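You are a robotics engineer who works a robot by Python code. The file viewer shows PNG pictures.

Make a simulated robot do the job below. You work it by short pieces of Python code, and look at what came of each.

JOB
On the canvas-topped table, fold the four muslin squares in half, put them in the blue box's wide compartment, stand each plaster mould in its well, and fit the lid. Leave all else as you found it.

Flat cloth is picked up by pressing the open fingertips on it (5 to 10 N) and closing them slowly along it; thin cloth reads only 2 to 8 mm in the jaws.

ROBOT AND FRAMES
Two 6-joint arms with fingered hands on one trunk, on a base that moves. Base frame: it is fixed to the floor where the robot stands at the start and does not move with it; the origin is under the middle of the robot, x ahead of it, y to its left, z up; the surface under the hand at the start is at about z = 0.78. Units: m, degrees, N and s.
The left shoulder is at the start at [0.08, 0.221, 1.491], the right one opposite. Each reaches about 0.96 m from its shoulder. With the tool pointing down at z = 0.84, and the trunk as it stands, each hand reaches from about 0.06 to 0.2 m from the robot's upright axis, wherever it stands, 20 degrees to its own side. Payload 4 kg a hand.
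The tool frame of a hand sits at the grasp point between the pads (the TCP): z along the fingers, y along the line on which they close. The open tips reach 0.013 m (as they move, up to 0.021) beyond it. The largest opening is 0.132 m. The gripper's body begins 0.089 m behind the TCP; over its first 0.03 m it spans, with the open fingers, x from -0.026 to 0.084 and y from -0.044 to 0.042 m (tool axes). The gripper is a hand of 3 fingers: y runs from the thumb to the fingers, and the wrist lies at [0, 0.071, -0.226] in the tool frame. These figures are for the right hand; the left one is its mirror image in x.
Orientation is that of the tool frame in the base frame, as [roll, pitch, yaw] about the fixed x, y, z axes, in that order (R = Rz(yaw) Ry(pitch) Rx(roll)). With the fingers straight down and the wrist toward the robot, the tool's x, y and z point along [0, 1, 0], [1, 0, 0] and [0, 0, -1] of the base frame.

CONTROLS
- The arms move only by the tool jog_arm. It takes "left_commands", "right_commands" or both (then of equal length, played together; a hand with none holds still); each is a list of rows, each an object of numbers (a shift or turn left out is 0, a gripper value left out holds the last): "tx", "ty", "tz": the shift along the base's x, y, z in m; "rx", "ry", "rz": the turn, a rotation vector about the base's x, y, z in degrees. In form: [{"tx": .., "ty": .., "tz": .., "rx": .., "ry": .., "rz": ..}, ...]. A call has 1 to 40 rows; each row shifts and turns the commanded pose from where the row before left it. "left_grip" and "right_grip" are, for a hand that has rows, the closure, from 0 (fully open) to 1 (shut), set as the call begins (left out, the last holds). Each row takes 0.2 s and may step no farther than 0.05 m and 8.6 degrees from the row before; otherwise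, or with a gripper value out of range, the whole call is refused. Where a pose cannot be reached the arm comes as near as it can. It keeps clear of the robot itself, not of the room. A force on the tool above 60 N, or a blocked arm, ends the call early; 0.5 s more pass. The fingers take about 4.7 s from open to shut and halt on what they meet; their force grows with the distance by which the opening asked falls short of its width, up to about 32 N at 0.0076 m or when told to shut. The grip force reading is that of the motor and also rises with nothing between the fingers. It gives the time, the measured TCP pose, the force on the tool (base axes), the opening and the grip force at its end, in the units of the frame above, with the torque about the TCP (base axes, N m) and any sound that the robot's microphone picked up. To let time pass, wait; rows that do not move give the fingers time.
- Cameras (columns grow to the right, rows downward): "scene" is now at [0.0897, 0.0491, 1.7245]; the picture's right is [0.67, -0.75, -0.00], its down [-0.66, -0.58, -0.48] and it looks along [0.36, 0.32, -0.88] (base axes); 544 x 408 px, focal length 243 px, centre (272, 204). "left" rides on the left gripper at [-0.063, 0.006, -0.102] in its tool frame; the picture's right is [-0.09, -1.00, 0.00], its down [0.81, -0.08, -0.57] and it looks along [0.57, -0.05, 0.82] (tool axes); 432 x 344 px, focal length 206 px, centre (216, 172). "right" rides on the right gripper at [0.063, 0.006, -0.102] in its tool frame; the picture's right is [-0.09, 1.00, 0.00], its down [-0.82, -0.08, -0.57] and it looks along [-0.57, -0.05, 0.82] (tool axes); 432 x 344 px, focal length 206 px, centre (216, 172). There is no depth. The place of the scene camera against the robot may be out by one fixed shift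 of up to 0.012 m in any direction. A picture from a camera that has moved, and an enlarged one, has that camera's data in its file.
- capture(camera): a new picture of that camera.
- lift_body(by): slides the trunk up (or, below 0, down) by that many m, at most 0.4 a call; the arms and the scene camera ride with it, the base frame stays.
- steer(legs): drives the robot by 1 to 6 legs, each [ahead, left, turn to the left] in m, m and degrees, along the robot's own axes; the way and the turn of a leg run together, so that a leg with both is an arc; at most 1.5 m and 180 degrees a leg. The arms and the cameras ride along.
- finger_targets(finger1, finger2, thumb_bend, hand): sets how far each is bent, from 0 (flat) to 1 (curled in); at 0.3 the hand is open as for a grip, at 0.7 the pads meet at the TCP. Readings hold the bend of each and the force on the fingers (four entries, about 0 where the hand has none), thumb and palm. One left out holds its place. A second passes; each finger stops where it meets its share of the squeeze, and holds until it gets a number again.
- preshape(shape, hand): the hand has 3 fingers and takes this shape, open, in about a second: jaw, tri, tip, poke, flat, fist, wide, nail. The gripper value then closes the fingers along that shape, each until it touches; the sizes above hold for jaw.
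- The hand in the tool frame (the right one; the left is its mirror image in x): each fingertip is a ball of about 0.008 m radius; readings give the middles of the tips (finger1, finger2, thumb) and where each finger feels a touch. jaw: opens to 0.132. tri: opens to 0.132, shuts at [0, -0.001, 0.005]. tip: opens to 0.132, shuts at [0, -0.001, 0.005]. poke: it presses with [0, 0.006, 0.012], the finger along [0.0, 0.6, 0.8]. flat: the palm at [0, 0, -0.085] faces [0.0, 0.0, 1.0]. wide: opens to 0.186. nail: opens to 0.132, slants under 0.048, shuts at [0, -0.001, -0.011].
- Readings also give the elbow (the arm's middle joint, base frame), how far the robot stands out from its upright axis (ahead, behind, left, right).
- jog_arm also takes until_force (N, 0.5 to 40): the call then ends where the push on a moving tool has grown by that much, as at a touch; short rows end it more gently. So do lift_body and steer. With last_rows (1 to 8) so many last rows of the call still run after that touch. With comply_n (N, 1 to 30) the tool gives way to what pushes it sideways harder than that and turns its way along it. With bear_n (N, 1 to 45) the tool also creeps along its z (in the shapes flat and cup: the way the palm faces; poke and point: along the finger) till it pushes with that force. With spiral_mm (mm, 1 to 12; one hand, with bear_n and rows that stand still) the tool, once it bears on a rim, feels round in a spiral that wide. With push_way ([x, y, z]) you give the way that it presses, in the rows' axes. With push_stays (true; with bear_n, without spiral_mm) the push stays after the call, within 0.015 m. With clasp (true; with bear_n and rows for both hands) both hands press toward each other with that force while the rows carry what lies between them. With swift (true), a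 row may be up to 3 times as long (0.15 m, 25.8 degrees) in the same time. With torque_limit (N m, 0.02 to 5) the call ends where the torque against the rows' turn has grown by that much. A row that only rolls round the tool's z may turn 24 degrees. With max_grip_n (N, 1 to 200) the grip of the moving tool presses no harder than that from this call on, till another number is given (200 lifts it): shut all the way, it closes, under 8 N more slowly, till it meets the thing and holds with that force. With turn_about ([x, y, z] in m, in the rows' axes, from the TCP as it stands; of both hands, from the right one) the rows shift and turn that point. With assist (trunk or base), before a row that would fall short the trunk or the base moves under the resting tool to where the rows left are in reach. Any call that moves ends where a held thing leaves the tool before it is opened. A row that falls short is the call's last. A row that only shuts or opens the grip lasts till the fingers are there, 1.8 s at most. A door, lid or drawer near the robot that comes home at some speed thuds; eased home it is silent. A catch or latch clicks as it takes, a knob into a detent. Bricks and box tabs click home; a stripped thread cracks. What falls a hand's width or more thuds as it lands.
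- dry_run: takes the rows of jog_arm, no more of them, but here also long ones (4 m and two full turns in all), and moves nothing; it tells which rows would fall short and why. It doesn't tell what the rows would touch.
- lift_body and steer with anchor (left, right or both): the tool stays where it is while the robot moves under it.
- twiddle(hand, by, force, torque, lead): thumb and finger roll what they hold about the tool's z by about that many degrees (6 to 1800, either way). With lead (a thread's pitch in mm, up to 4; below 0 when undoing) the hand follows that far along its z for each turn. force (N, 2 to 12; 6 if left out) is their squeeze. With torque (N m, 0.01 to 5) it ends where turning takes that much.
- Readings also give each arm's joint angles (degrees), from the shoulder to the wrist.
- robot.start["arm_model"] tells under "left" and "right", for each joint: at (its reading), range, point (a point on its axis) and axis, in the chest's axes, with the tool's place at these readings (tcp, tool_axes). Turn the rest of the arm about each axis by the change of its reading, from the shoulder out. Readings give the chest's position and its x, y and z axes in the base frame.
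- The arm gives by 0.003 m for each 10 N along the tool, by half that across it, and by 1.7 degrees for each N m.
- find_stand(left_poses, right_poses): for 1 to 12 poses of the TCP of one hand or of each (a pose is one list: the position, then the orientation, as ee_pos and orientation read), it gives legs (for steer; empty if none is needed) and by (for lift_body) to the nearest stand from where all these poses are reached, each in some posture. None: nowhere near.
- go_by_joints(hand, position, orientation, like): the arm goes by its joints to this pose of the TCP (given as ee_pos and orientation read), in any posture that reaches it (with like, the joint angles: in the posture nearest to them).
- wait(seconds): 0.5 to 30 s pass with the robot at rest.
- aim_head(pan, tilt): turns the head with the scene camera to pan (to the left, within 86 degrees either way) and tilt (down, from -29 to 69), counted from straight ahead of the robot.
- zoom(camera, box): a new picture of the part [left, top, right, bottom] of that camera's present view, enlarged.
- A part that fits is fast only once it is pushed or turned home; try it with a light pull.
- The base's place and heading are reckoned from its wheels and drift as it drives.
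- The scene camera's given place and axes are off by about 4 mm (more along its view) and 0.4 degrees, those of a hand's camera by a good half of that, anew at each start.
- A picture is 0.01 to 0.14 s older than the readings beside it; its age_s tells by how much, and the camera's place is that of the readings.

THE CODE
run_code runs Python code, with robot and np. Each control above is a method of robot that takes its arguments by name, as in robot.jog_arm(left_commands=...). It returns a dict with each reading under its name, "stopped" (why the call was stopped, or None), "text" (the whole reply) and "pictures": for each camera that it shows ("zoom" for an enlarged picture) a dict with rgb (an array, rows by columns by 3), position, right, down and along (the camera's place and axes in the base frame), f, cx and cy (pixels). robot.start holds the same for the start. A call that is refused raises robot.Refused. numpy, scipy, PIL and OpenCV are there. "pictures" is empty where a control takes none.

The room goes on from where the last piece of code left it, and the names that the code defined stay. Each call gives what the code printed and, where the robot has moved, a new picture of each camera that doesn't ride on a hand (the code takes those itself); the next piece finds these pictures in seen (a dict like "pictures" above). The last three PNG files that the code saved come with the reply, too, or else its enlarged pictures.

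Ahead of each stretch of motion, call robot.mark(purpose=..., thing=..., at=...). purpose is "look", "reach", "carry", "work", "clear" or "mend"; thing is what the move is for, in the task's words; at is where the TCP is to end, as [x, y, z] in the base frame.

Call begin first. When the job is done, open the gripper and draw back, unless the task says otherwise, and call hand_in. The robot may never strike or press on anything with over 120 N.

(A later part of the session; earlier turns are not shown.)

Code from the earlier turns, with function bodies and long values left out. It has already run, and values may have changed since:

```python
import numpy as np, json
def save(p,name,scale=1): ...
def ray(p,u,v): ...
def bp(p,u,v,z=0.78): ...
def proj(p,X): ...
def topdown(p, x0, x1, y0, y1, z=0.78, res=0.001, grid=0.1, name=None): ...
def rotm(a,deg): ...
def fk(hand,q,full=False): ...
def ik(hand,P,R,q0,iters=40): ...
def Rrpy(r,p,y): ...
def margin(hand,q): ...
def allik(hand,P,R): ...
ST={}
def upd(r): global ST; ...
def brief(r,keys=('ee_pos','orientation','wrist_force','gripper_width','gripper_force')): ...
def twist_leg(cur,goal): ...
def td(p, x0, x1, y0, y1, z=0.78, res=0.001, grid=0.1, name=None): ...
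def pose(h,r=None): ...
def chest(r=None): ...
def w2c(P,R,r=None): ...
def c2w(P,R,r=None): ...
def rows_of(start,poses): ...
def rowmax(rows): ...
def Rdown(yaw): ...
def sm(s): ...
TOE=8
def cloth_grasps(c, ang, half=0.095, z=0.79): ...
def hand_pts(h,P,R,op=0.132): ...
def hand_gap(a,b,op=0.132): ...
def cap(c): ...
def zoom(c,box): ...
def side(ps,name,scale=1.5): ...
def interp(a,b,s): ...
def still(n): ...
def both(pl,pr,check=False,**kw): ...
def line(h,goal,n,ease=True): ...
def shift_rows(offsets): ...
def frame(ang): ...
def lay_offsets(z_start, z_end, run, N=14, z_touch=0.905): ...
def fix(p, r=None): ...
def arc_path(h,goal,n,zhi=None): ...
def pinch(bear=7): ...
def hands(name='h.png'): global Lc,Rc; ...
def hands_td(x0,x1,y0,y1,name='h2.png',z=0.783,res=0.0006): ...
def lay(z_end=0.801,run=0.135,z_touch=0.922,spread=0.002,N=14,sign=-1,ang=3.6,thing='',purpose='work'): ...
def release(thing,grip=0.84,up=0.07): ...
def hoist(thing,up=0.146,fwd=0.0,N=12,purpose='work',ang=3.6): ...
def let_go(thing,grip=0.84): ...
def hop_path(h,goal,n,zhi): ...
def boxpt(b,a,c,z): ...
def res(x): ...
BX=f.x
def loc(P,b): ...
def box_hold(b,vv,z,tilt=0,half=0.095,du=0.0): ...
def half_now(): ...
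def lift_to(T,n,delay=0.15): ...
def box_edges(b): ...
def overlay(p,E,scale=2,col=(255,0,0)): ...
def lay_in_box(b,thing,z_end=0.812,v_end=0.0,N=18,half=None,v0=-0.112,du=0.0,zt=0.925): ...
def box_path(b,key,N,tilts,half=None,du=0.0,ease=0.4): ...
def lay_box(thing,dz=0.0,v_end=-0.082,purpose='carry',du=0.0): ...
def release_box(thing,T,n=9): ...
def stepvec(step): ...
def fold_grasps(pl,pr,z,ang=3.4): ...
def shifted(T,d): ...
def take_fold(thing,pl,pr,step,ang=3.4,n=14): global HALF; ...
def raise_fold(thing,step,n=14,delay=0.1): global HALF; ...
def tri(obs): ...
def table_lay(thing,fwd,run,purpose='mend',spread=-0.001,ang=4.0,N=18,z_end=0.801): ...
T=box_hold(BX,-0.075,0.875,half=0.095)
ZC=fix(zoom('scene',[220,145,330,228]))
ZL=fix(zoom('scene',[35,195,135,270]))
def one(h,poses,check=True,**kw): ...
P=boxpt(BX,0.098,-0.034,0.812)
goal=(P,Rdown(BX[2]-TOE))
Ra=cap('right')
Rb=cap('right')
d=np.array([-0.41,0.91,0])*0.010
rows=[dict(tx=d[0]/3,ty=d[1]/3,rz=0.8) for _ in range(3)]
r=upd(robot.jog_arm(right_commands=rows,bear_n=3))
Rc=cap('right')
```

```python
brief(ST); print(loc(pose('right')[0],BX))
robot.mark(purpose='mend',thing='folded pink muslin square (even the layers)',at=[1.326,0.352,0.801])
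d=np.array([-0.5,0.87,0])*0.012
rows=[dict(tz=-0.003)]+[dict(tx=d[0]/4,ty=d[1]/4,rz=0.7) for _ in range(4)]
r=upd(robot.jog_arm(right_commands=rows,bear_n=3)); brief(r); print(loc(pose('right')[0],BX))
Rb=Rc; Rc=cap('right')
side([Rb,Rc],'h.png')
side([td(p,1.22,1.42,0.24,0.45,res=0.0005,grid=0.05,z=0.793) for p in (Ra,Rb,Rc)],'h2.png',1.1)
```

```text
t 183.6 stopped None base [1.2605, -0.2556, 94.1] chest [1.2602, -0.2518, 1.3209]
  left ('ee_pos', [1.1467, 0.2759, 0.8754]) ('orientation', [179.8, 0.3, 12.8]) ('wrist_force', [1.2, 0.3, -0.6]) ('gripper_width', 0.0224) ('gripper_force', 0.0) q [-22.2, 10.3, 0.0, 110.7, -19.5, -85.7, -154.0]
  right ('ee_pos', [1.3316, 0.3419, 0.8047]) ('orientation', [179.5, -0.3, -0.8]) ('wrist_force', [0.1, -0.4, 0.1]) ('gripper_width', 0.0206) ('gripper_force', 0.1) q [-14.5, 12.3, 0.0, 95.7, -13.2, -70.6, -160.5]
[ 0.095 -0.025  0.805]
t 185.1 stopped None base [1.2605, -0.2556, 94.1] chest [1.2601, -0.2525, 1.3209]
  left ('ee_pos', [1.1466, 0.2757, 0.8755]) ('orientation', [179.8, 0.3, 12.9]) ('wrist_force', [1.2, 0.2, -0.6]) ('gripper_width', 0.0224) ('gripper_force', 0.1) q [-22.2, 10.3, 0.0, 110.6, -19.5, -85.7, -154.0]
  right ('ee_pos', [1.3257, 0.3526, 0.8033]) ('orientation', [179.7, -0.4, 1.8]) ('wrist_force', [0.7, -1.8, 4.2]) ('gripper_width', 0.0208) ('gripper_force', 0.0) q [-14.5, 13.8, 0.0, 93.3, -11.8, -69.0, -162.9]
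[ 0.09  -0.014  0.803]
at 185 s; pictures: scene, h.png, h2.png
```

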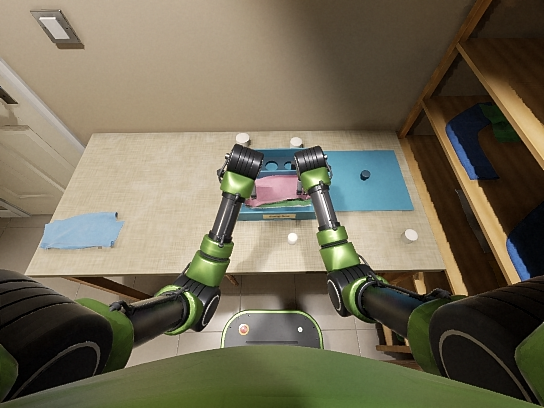

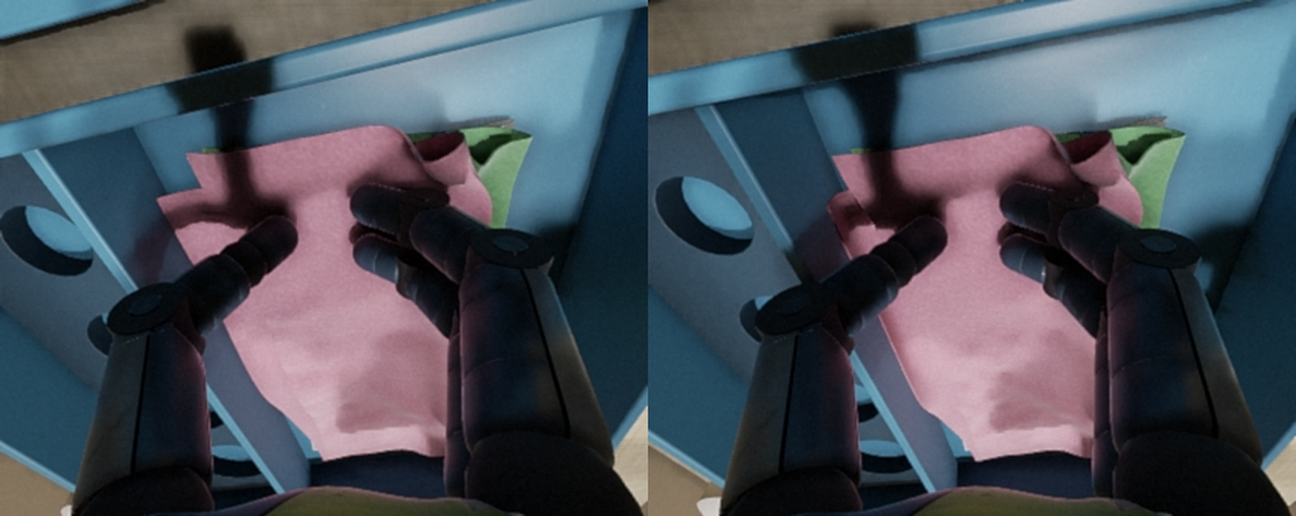

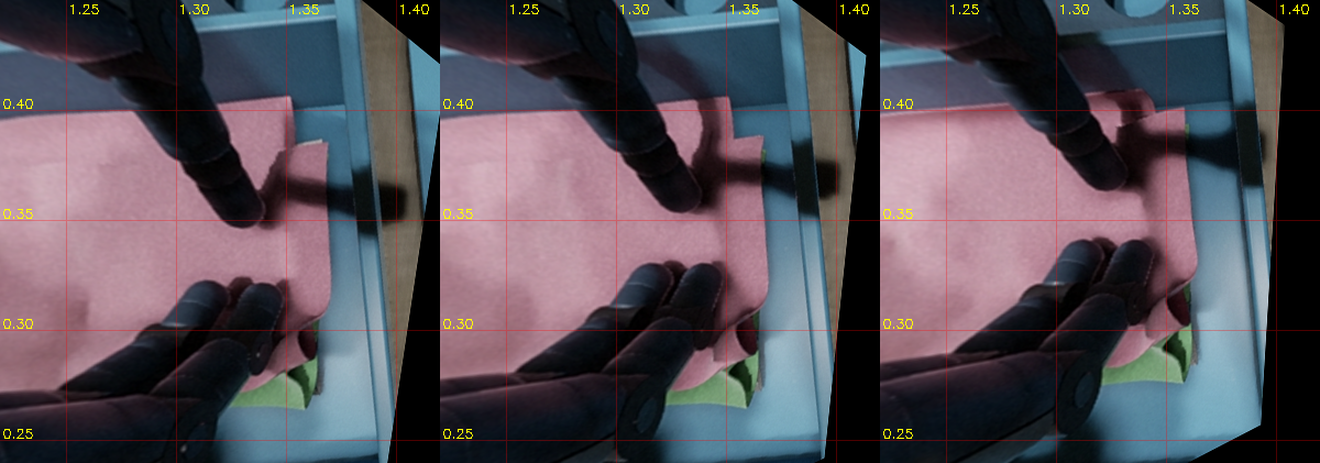

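```python
robot.mark(purpose='mend',thing='stack of muslin squares (slide back)',at=[1.333,0.338,0.803])
d=-np.array([-0.45,0.89,0])*0.017
rows=[dict(tx=d[0]/5,ty=d[1]/5,rz=-0.75) for _ in range(5)]
r=upd(robot.jog_arm(right_commands=rows,bear_n=3)); brief(r); print(loc(pose('right')[0],BX))
Rb=Rc; Rc=cap('right'); Lc=cap('left')
side([Lc,Rc],'h.png')
side([td(p,1.22,1.42,0.24,0.45,res=0.0005,grid=0.05,z=0.793) for p in (Ra,Rb,Rc)],'h2.png',1.1)
```

```text
t 187.1 stopped None base [1.2605, -0.2556, 94.1] chest [1.2601, -0.2522, 1.3209]
  left ('ee_pos', [1.1466, 0.2758, 0.8755]) ('orientation', [179.8, 0.3, 12.9]) ('wrist_force', [1.2, 0.2, -0.8]) ('gripper_width', 0.0224) ('gripper_force', 0.0) q [-22.2, 10.3, 0.0, 110.6, -19.5, -85.7, -154.0]
  right ('ee_pos', [1.3327, 0.3383, 0.8035]) ('orientation', [179.8, -0.3, -1.7]) ('wrist_force', [-1.4, 1.2, 2.8]) ('gripper_width', 0.022) ('gripper_force', 0.2) q [-14.7, 11.6, 0.0, 96.4, -14.0, -70.4, -159.4]
[ 0.095 -0.029  0.803]
at 187 s; pictures: scene, h.png, h2.png
```

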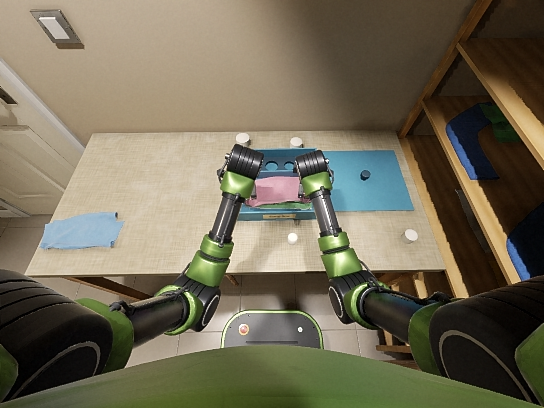

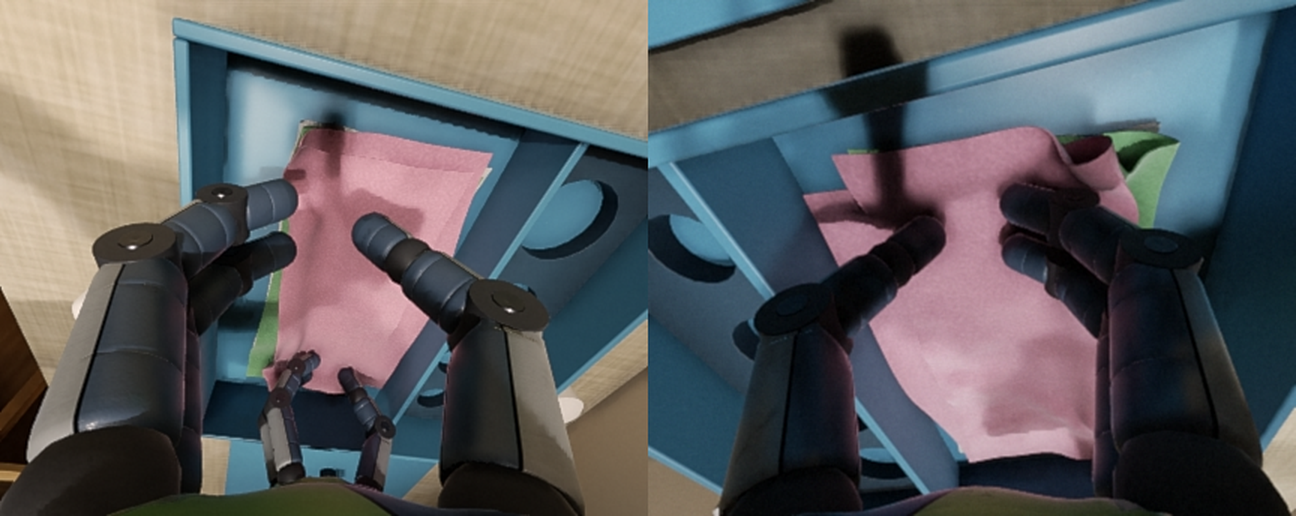

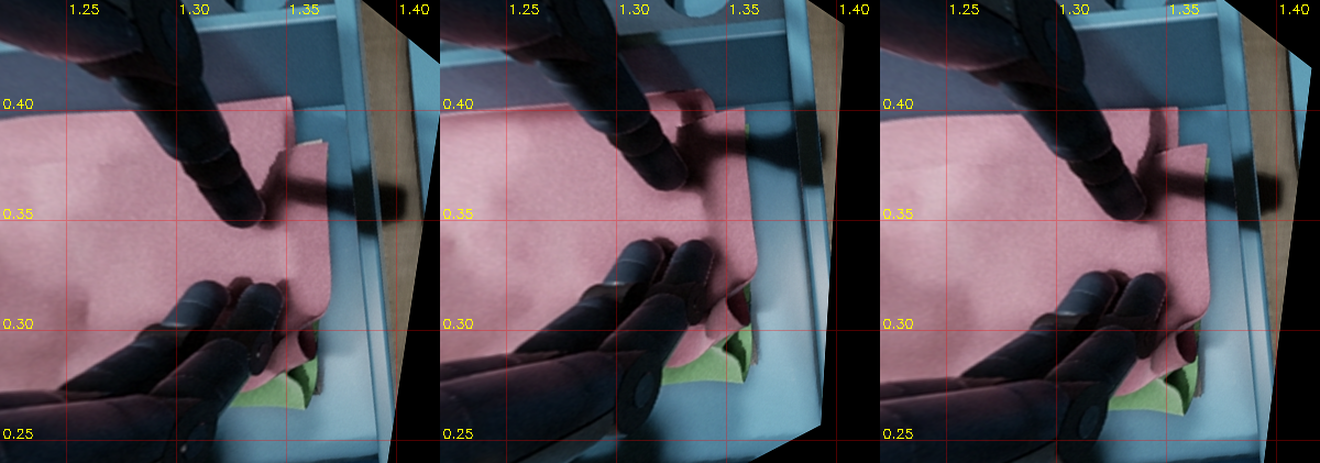

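```python
step=-0.648
G={'left':(np.array([0.487,0.10,0.875]),Rdown(12)),'right':(np.array([0.697,0.155,0.875]),Rdown(-4))}
T=shifted(G,-stepvec(step))
robot.mark(purpose='clear',thing='stack of muslin squares',at=T['right'][0].tolist())
ps=lift_to(T,12,delay=0.4)
a=pose('right')
for k,(P,R) in enumerate(ps['right']): P[2]=a[0][2]+(0.875-a[0][2])*sm(min(1,(k+1)/6))
r=both(ps['left'],ps['right'],check=True); brief(r)
ZC=fix(zoom('scene',[220,145,330,228])); save(ZC,'z.png',1.5)
robot.mark(purpose='reach',thing='folded blue muslin square',at=[0.70,0.155,0.795])
r=upd(robot.steer(legs=[[0.0,-step,0.0]])); brief(r); print(r['text'][-40:])
hands(); hands_td(0.40,0.76,0.0,0.26,'h3.png')
```

```text
t 190.2 stopped None base [1.2605, -0.2556, 94.1] chest [1.2601, -0.253, 1.3209]
  left ('ee_pos', [1.1329, 0.1466, 0.8748]) ('orientation', [-180.0, 0.2, 12.3]) ('wrist_force', [1.0, 0.0, -0.1]) ('gripper_width', 0.0224) ('gripper_force', 0.0) q [-27.4, -8.1, 0.0, 131.5, -22.1, -89.1, -151.1]
  right ('ee_pos', [1.3435, 0.201, 0.8727]) ('orientation', [-180.0, 0.2, -3.9]) ('wrist_force', [-0.6, 0.5, -0.2]) ('gripper_width', 0.0203) ('gripper_force', 0.0) q [-21.0, -4.2, 0.0, 127.2, -18.1, -86.8, -155.8]
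t 194.3 stopped None base [0.6048, -0.305, 94.4] chest [0.6047, -0.3026, 1.3209]
  left ('ee_pos', [0.4755, 0.0965, 0.8748]) ('orientation', [-180.0, 0.2, 12.6]) ('wrist_force', [1.1, -0.3, -1.2]) ('gripper_width', 0.0224) ('gripper_force', 0.2) q [-27.3, -8.1, 0.0, 131.5, -22.1, -89.2, -151.1]
  right ('ee_pos', [0.6859, 0.1518, 0.8732]) ('orientation', [-180.0, 0.2, -3.6]) ('wrist_force', [-0.4, -0.5, -0.4]) ('gripper_width', 0.0203) ('gripper_force', 0.1) q [-21.0, -4.1, 0.0, 127.3, -18.1, -86.9, -155.8]
.0014, 1.0]]
head pan, tilt: [0.0, 60.0]
at 194 s; pictures: scene, z.png, h.png, h3.png
```

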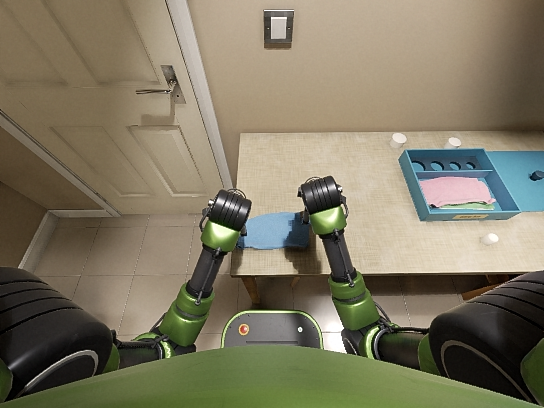

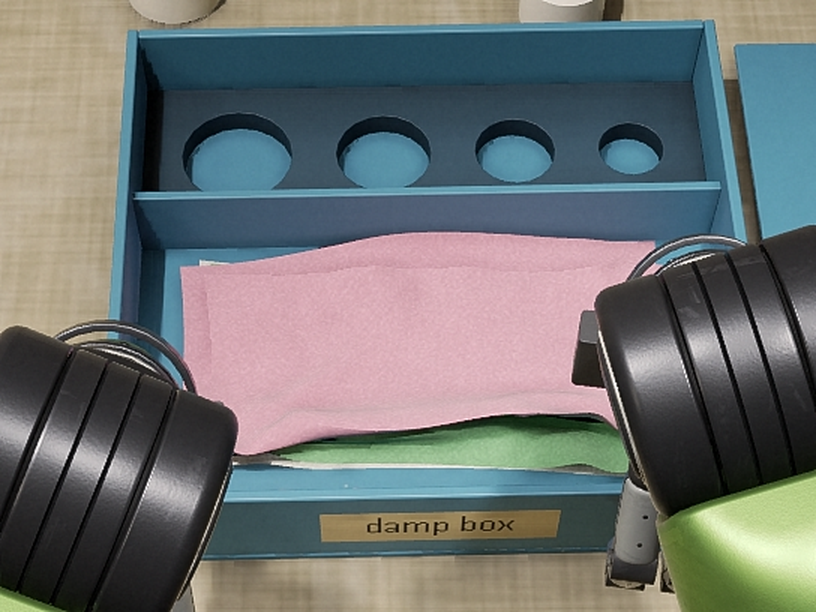

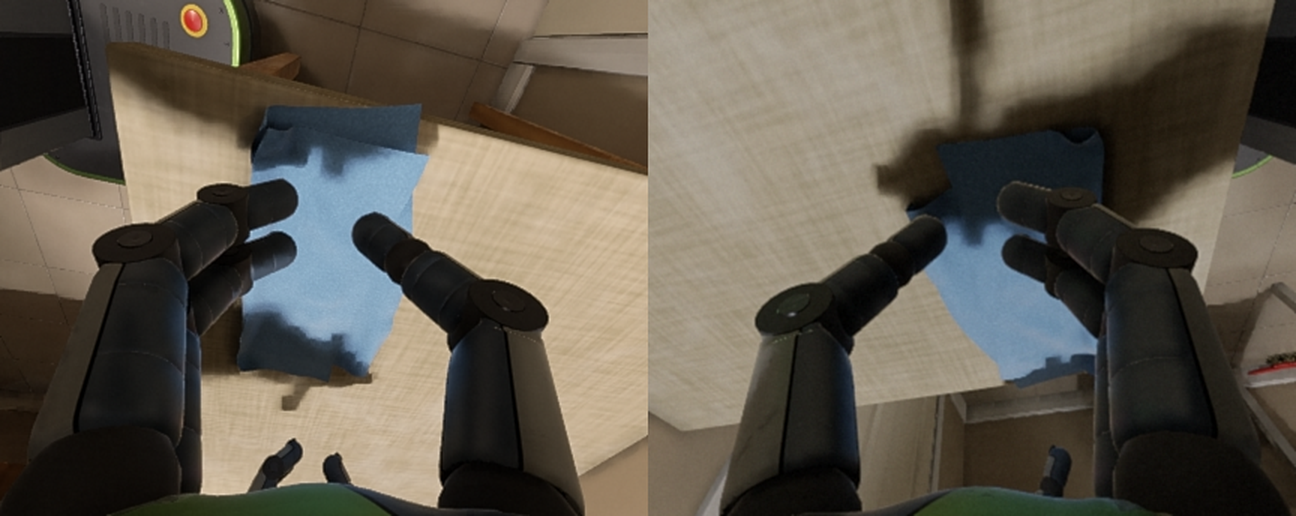

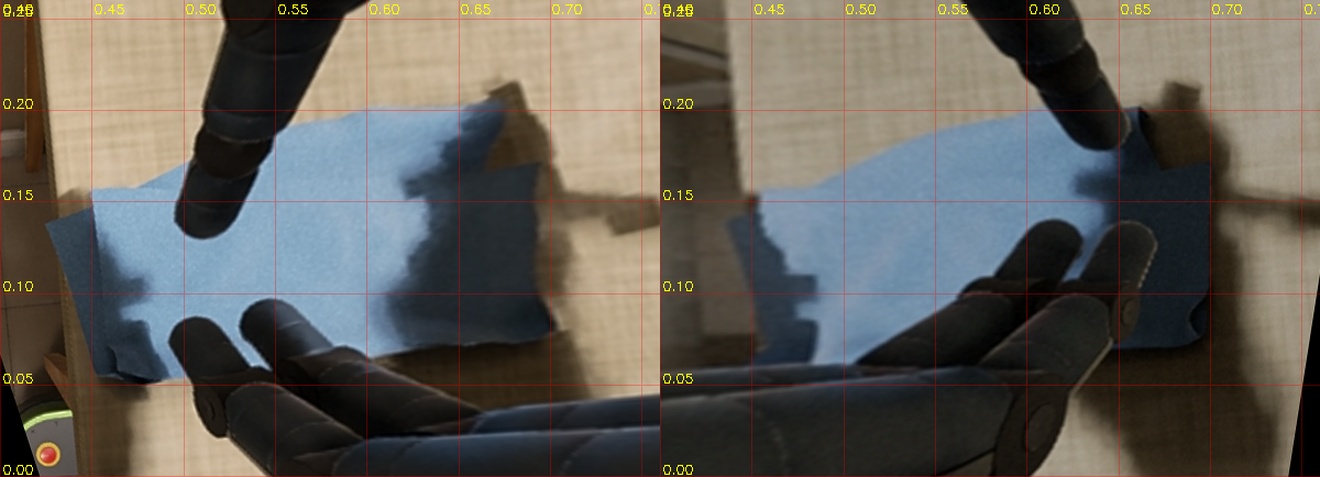

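```python
def bright(p,g=0.55):
    q=dict(p); q['rgb']=(255*(np.asarray(p['rgb'])/255.)**g).astype(np.uint8); return q
a=bright(zoom('right',[160,60,320,180])); b=bright(zoom('left',[150,50,310,170]))
side([b,a],'h.png',1.5)
side([td(b,0.41,0.53,0.03,0.22,res=0.0003,grid=0.02,z=0.782),td(a,0.62,0.74,0.03,0.22,res=0.0003,grid=0.02,z=0.782)],'h2.png',1.3)
```

```text
at 194 s; pictures: h.png, h2.png
```

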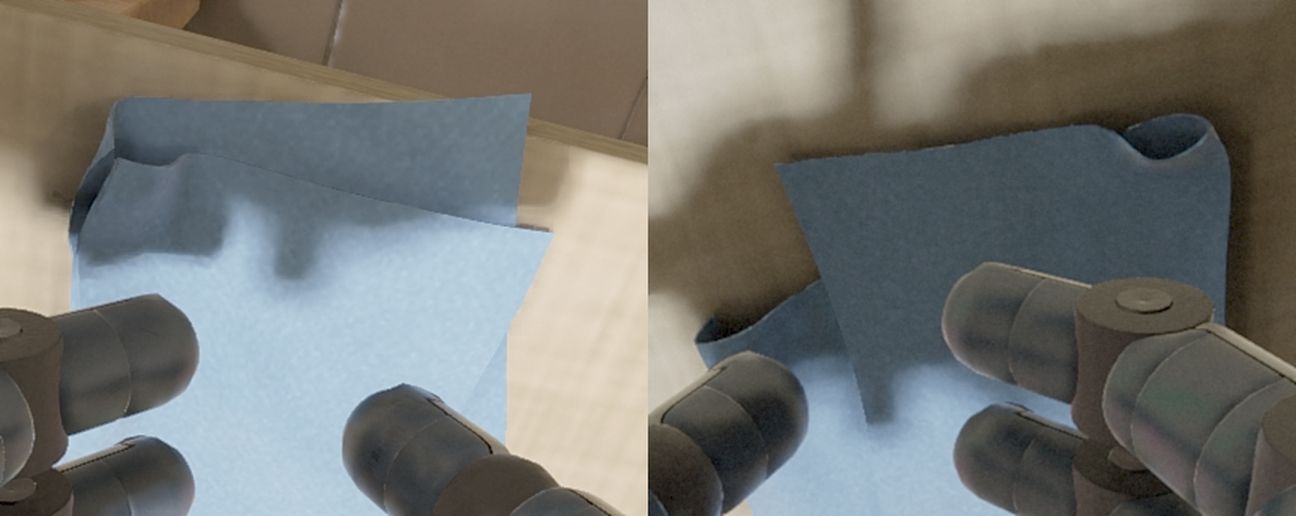

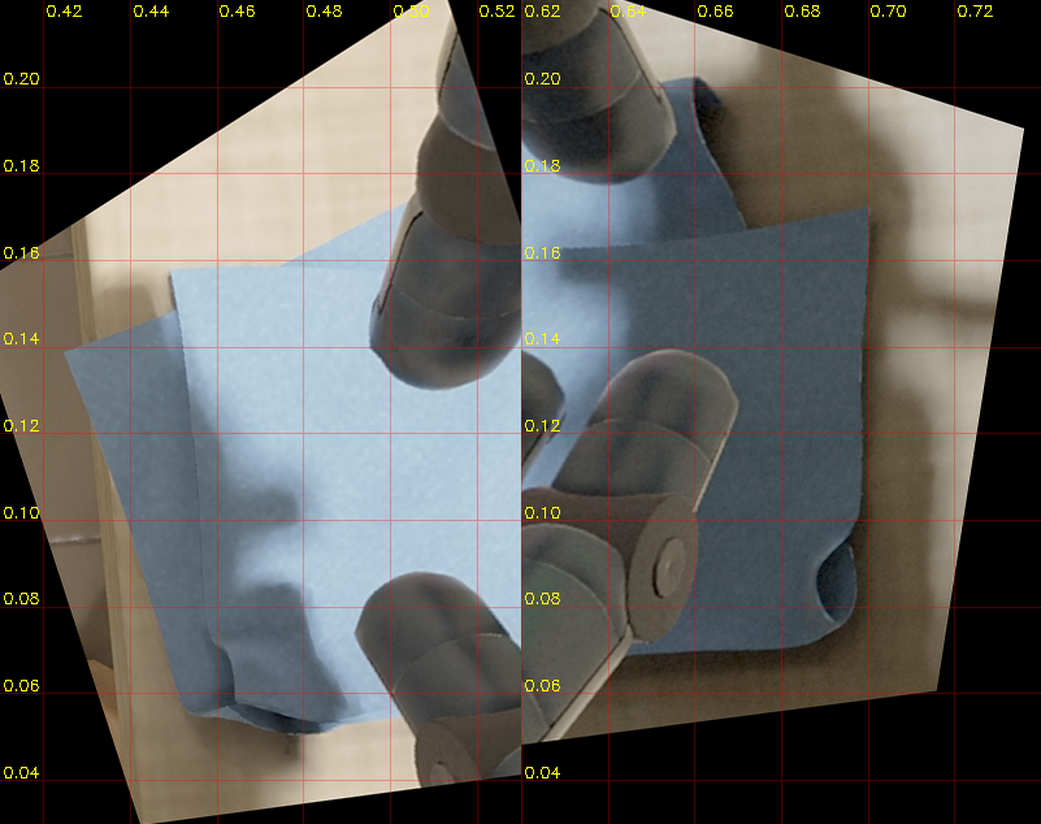

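```python
goal=(np.array([0.696,0.150,0.799]),Rdown(8))
robot.mark(purpose='mend',thing='blue muslin square (even the fold)',at=goal[0].tolist())
r=one('right',line('right',goal,6),grip=0.885); brief(r)
r=upd(robot.jog_arm(right_commands=still(4),bear_n=6)); brief(r)
Ra=bright(cap('right'))
r=upd(robot.jog_arm(right_commands=still(2),bear_n=6,right_grip=1)); brief(r); print(r['right_fingertips'])
Rb=bright(cap('right'))
r=upd(robot.jog_arm(right_commands=shift_rows([[0,0,0.005],[-0.002,0.003,0.012],[-0.005,0.008,0.02]]))); brief(r)
Rc=bright(cap('right')); Lc=cap('left')
side([Ra,Rb,Rc],'h.png',1.3)
hands_td(0.40,0.76,0.0,0.26,'h3.png')
```

```text
t 195.9 stopped None base [0.6048, -0.305, 94.4] chest [0.6053, -0.3028, 1.3209]
  left ('ee_pos', [0.476, 0.0964, 0.8749]) ('orientation', [-180.0, 0.2, 12.6]) ('wrist_force', [0.9, -0.3, -1.0]) ('gripper_width', 0.0224) ('gripper_force', 0.1) q [-27.3, -8.1, 0.0, 131.5, -22.1, -89.2, -151.1]
  right ('ee_pos', [0.6965, 0.15, 0.7992]) ('orientation', [-180.0, 0.1, 7.8]) ('wrist_force', [-0.8, 0.0, 0.4]) ('gripper_width', 0.0154) ('gripper_force', 0.1) q [-17.1, -9.9, 0.0, 119.7, -9.3, -70.8, -166.3]
t 197.1 stopped None base [0.6048, -0.3051, 94.3] chest [0.6054, -0.3038, 1.3211]
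  left ('ee_pos', [0.476, 0.096, 0.875]) ('orientation', [-180.0, 0.2, 12.6]) ('wrist_force', [0.5, -0.2, -0.9]) ('gripper_width', 0.0224) ('gripper_force', 0.0) q [-27.3, -8.1, 0.0, 131.4, -22.0, -89.1, -151.1]
  right ('ee_pos', [0.6965, 0.15, 0.7945]) ('orientation', [-179.8, 0.1, 7.8]) ('wrist_force', [0.0, -1.9, 8.6]) ('gripper_width', 0.0157) ('gripper_force', 0.0) q [-17.0, -10.1, 0.0, 119.0, -9.2, -69.7, -166.2]
t 199.3 stopped stopped in row 2 (right hand): the held thing left the tool; the commanded pose is now the measured one base [0.6048, -0.305, 94.4] chest [0.6053, -0.3027, 1.3209]
  left ('ee_pos', [0.4759, 0.0965, 0.8749]) ('orientation', [-180.0, 0.2, 12.6]) ('wrist_force', [0.6, -0.5, -1.2]) ('gripper_width', 0.0224) ('gripper_force', 0.0) q [-27.3, -8.1, 0.0, 131.5, -22.1, -89.2, -151.1]
  right ('ee_pos', [0.6964, 0.1496, 0.7924]) ('orientation', [180.0, 0.1, 7.8]) ('wrist_force', [-0.9, -0.1, 0.0]) ('gripper_width', 0.0) ('gripper_force', 31.9) q [-17.1, -10.2, 0.0, 118.8, -9.4, -69.6, -166.0]
[[0.0123, -0.0037, 0.0012], [-0.0121, -0.0014, 0.0015], [-0.0001, -0.0022, -0.0003]]
t 200.4 stopped None base [0.6048, -0.305, 94.4] chest [0.6053, -0.3026, 1.3209]
  left ('ee_pos', [0.4759, 0.0965, 0.8749]) ('orientation', [-180.0, 0.2, 12.6]) ('wrist_force', [0.7, -0.2, -1.2]) ('gripper_width', 0.0224) ('gripper_force', 0.1) q [-27.3, -8.1, 0.0, 131.5, -22.1, -89.2, -151.1]
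  right ('ee_pos', [0.691, 0.1576, 0.8118]) ('orientation', [-179.9, 0.1, 7.8]) ('wrist_force', [-0.2, -0.2, -0.8]) ('gripper_width', 0.0058) ('gripper_force', 0.1) q [-17.5, -8.0, 0.0, 120.1, -9.5, -73.1, -166.3]
at 200 s; pictures: scene, h.png, h3.png
```

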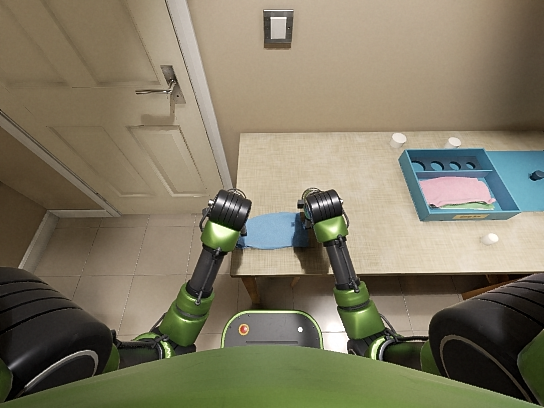

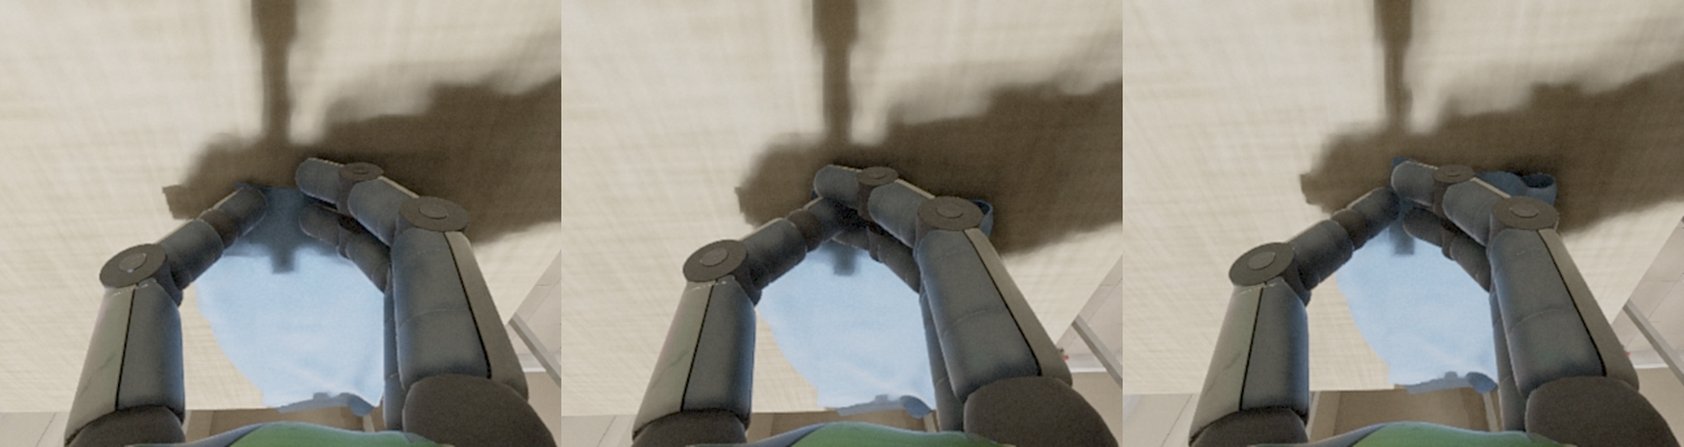

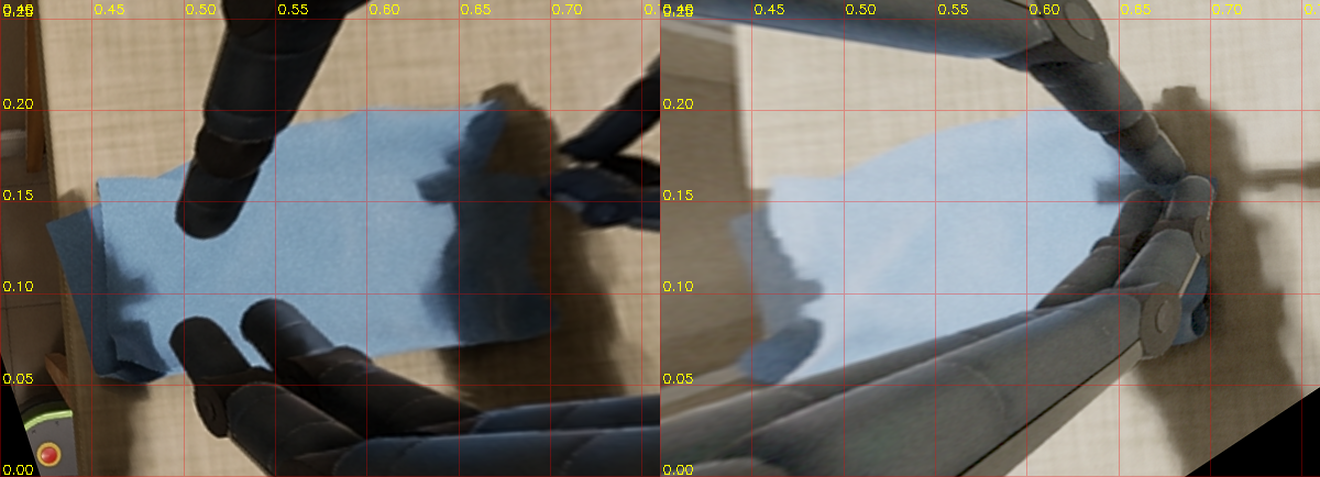

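```python
print(ST['right_fingertips'])
ZC=bright(fix(zoom('scene',[230,195,330,270])),0.7); td(ZC,0.40,0.76,0.0,0.26,res=0.0004,grid=0.02,z=0.782,name='t.png')
b=bright(zoom('left',[140,215,280,320]),0.6); a=bright(zoom('right',[150,80,350,230]),0.6)
side([td(b,0.60,0.74,0.05,0.23,res=0.0003,grid=0.02,z=0.782),td(a,0.60,0.74,0.05,0.23,res=0.0003,grid=0.02,z=0.782)],'h2.png',1.3)
```

```text
[[0.0118, 0.004, 0.005], [-0.0121, 0.0057, 0.0038], [0.0001, -0.0107, 0.0012]]
at 200 s; pictures: t.png, h2.png
```

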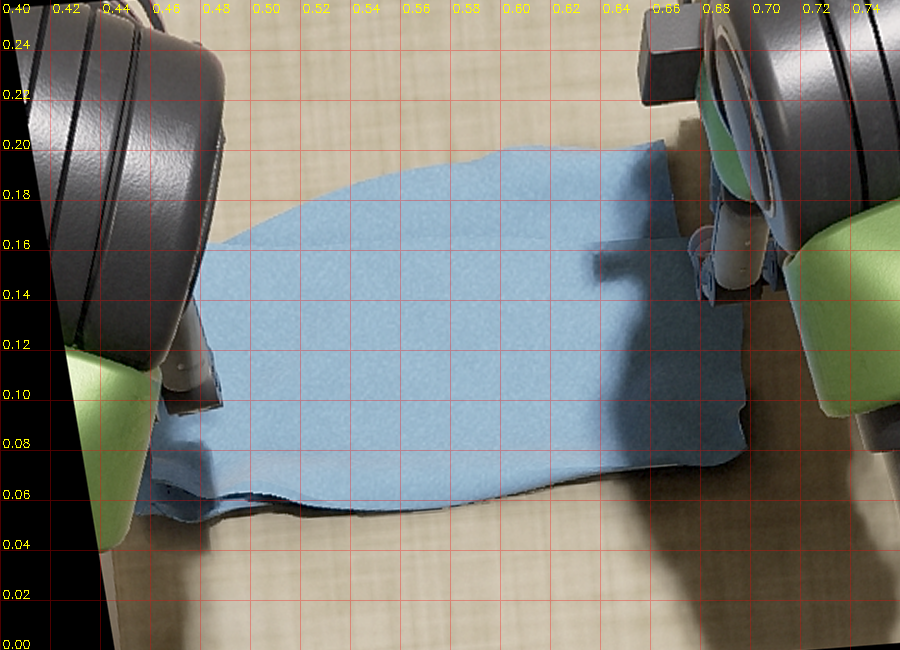

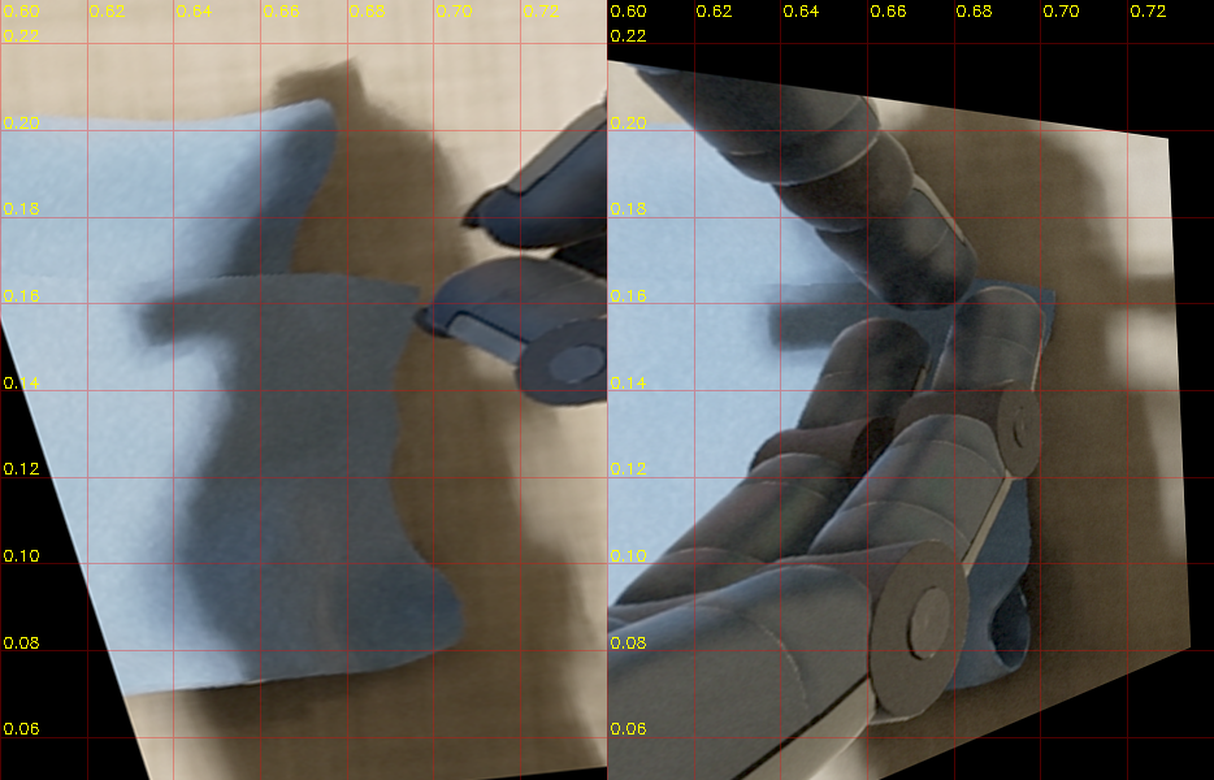

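```python
Rg=rotm([0,1,0],-6)@Rdown(2)
tip=np.array([-0.0121,0.0057,0.0038])
P=np.array([0.688,0.147,0.794])-Rg@tip; print(P)
robot.mark(purpose='mend',thing='blue muslin square (even the fold)',at=(P+[-0.018,0.046,-0.004]).tolist())
r=one('right',line('right',(P,Rg),4)); brief(r)
r=upd(robot.jog_arm(right_commands=still(4),bear_n=5)); brief(r)
d=np.array([-0.018,0.046,0])
r=upd(robot.jog_arm(right_commands=shift_rows([d*(0.5*sm(k/9)+0.5*k/9) for k in range(1,10)]),bear_n=4.5)); brief(r)
Lc=bright(cap('left'),0.7);Rc=bright(cap('right'),0.7); side([Lc,Rc],'h.png'); hands_td(0.40,0.76,0.0,0.26,'h3.png')
ZC=bright(fix(zoom('scene',[230,195,330,270])),0.7); td(ZC,0.40,0.76,0.0,0.26,res=0.0004,grid=0.02,z=0.782,name='t.png');
```

```text
[0.699 0.153 0.799]
t 201.9 stopped None base [0.6048, -0.305, 94.4] chest [0.6053, -0.3027, 1.3209]
  left ('ee_pos', [0.4759, 0.0964, 0.8749]) ('orientation', [-180.0, 0.2, 12.6]) ('wrist_force', [1.0, -0.4, -0.7]) ('gripper_width', 0.0224) ('gripper_force', 0.0) q [-27.3, -8.1, 0.0, 131.5, -22.1, -89.2, -151.1]
  right ('ee_pos', [0.6996, 0.1536, 0.7996]) ('orientation', [179.8, -5.8, 1.9]) ('wrist_force', [-0.6, -0.1, -0.3]) ('gripper_width', 0.0) ('gripper_force', 2.9) q [-21.4, -7.8, 0.0, 117.7, -20.0, -74.8, -159.1]
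t 203.3 stopped None base [0.6048, -0.3051, 94.3] chest [0.6053, -0.3029, 1.3209]
  left ('ee_pos', [0.4759, 0.0966, 0.8747]) ('orientation', [-180.0, 0.2, 12.6]) ('wrist_force', [0.7, 0.1, -1.1]) ('gripper_width', 0.0224) ('gripper_force', 0.1) q [-27.3, -8.1, 0.0, 131.5, -22.0, -89.1, -151.1]
  right ('ee_pos', [0.7002, 0.1533, 0.7929]) ('orientation', [179.8, -5.7, 2.0]) ('wrist_force', [-0.5, -0.8, 2.5]) ('gripper_width', 0.0) ('gripper_force', 32.4) q [-21.3, -8.1, 0.0, 116.8, -20.0, -73.6, -158.8]
t 205.7 stopped None base [0.6048, -0.305, 94.3] chest [0.6053, -0.3035, 1.321]
  left ('ee_pos', [0.4759, 0.0962, 0.875]) ('orientation', [-180.0, 0.2, 12.6]) ('wrist_force', [0.5, -0.3, -1.1]) ('gripper_width', 0.0224) ('gripper_force', 0.1) q [-27.3, -8.1, 0.0, 131.5, -22.0, -89.1, -151.1]
  right ('ee_pos', [0.6824, 0.1989, 0.7922]) ('orientation', [179.9, -5.7, 2.0]) ('wrist_force', [1.0, -3.3, 5.9]) ('gripper_width', 0.0) ('gripper_force', 31.5) q [-20.6, -0.8, 0.0, 109.1, -19.6, -73.0, -159.3]
at 206 s; pictures: scene, h.png, h3.png, t.png
```

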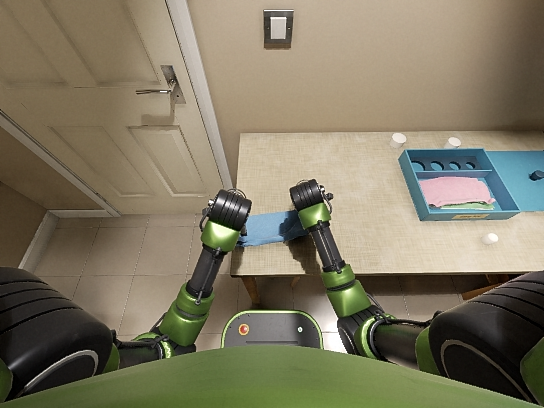

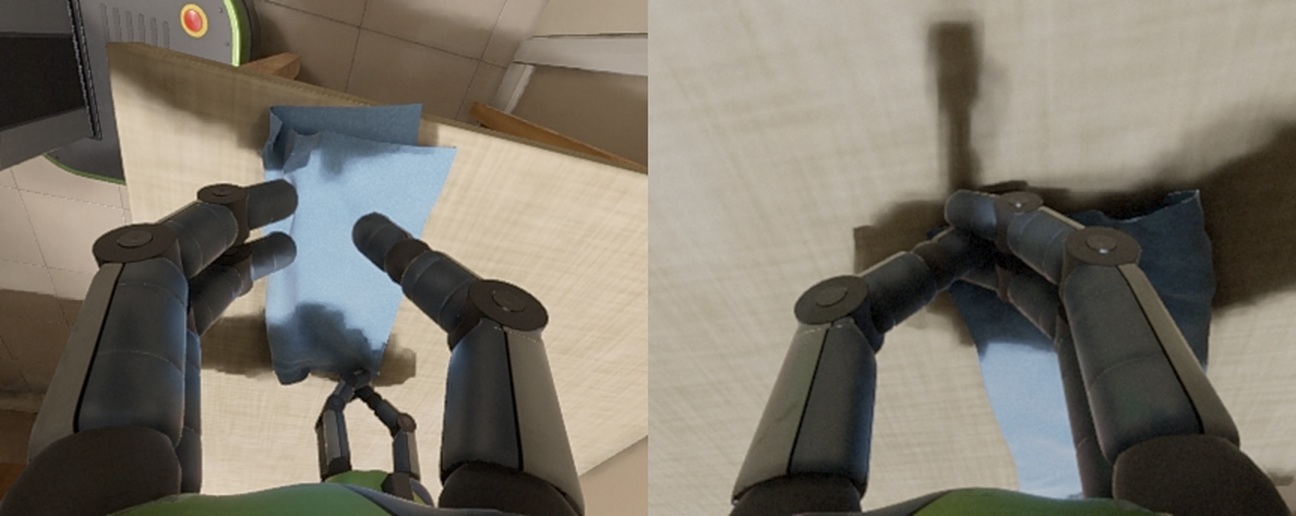

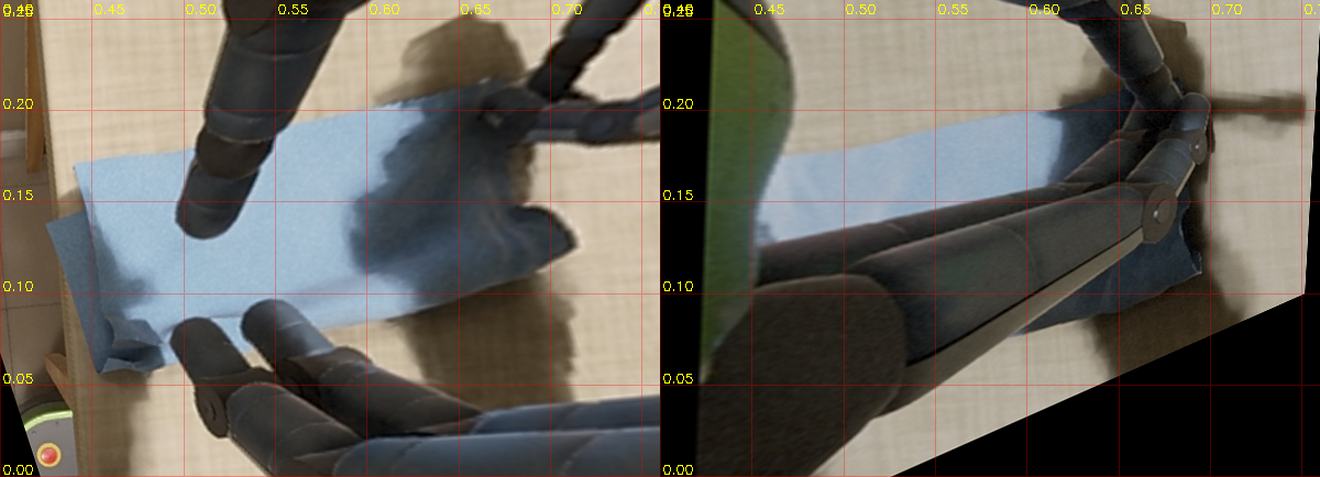

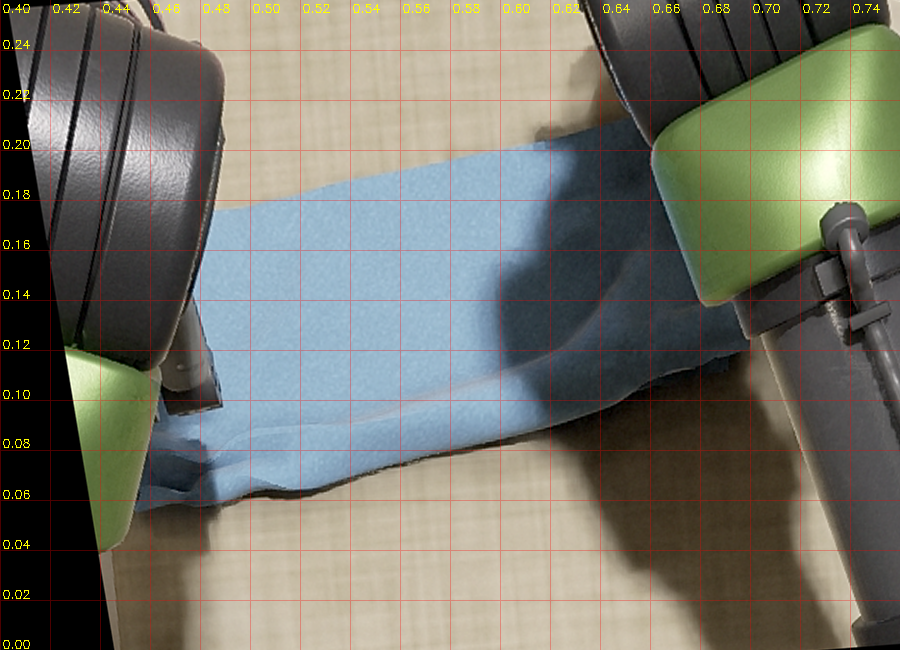

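```python
brief(ST)
goal=(np.array([0.675,0.135,0.875]),Rdown(2))
robot.mark(purpose='mend',thing='blue muslin square (even the fold)',at=goal[0].tolist())
a=pose('right'); ps=[]
for k,(z,s) in enumerate(zip((0.798,0.803,0.808,0.82,0.84,0.86,0.872,0.875),(0,0,0,0,0.15,0.5,0.85,1))):
    P,R=interp(a,goal,s); P[2]=z; ps.append((P,R))
r=one('right',ps,grip=0.84); brief(r)
Lc=bright(cap('left'),0.7);Rc=bright(cap('right'),0.7); side([Lc,Rc],'h.png'); hands_td(0.40,0.76,0.0,0.26,'h3.png')
a=bright(zoom('right',[130,50,310,185])); b=bright(zoom('left',[150,50,330,185]))
side([b,a],'h4.png',1.5)
```

```text
t 205.7 stopped None base [0.6048, -0.305, 94.3] chest [0.6053, -0.3035, 1.321]
  left ('ee_pos', [0.4759, 0.0962, 0.875]) ('orientation', [-180.0, 0.2, 12.6]) ('wrist_force', [0.5, -0.3, -1.1]) ('gripper_width', 0.0224) ('gripper_force', 0.1) q [-27.3, -8.1, 0.0, 131.5, -22.0, -89.1, -151.1]
  right ('ee_pos', [0.6824, 0.1989, 0.7922]) ('orientation', [179.9, -5.7, 2.0]) ('wrist_force', [1.0, -3.3, 5.9]) ('gripper_width', 0.0) ('gripper_force', 31.5) q [-20.6, -0.8, 0.0, 109.1, -19.6, -73.0, -159.3]
t 207.8 stopped None base [0.6048, -0.305, 94.4] chest [0.6052, -0.3025, 1.3209]
  left ('ee_pos', [0.4758, 0.0966, 0.8748]) ('orientation', [-180.0, 0.2, 12.6]) ('wrist_force', [0.9, 0.0, -0.7]) ('gripper_width', 0.0224) ('gripper_force', 0.1) q [-27.3, -8.1, 0.0, 131.5, -22.1, -89.2, -151.1]
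  right ('ee_pos', [0.6755, 0.1354, 0.8732]) ('orientation', [179.9, -0.2, 2.0]) ('wrist_force', [-0.5, 0.2, -0.1]) ('gripper_width', 0.0209) ('gripper_force', 0.1) q [-23.2, -5.9, 0.0, 129.1, -16.3, -86.3, -158.8]
at 208 s; pictures: scene, h.png, h3.png, h4.png
```

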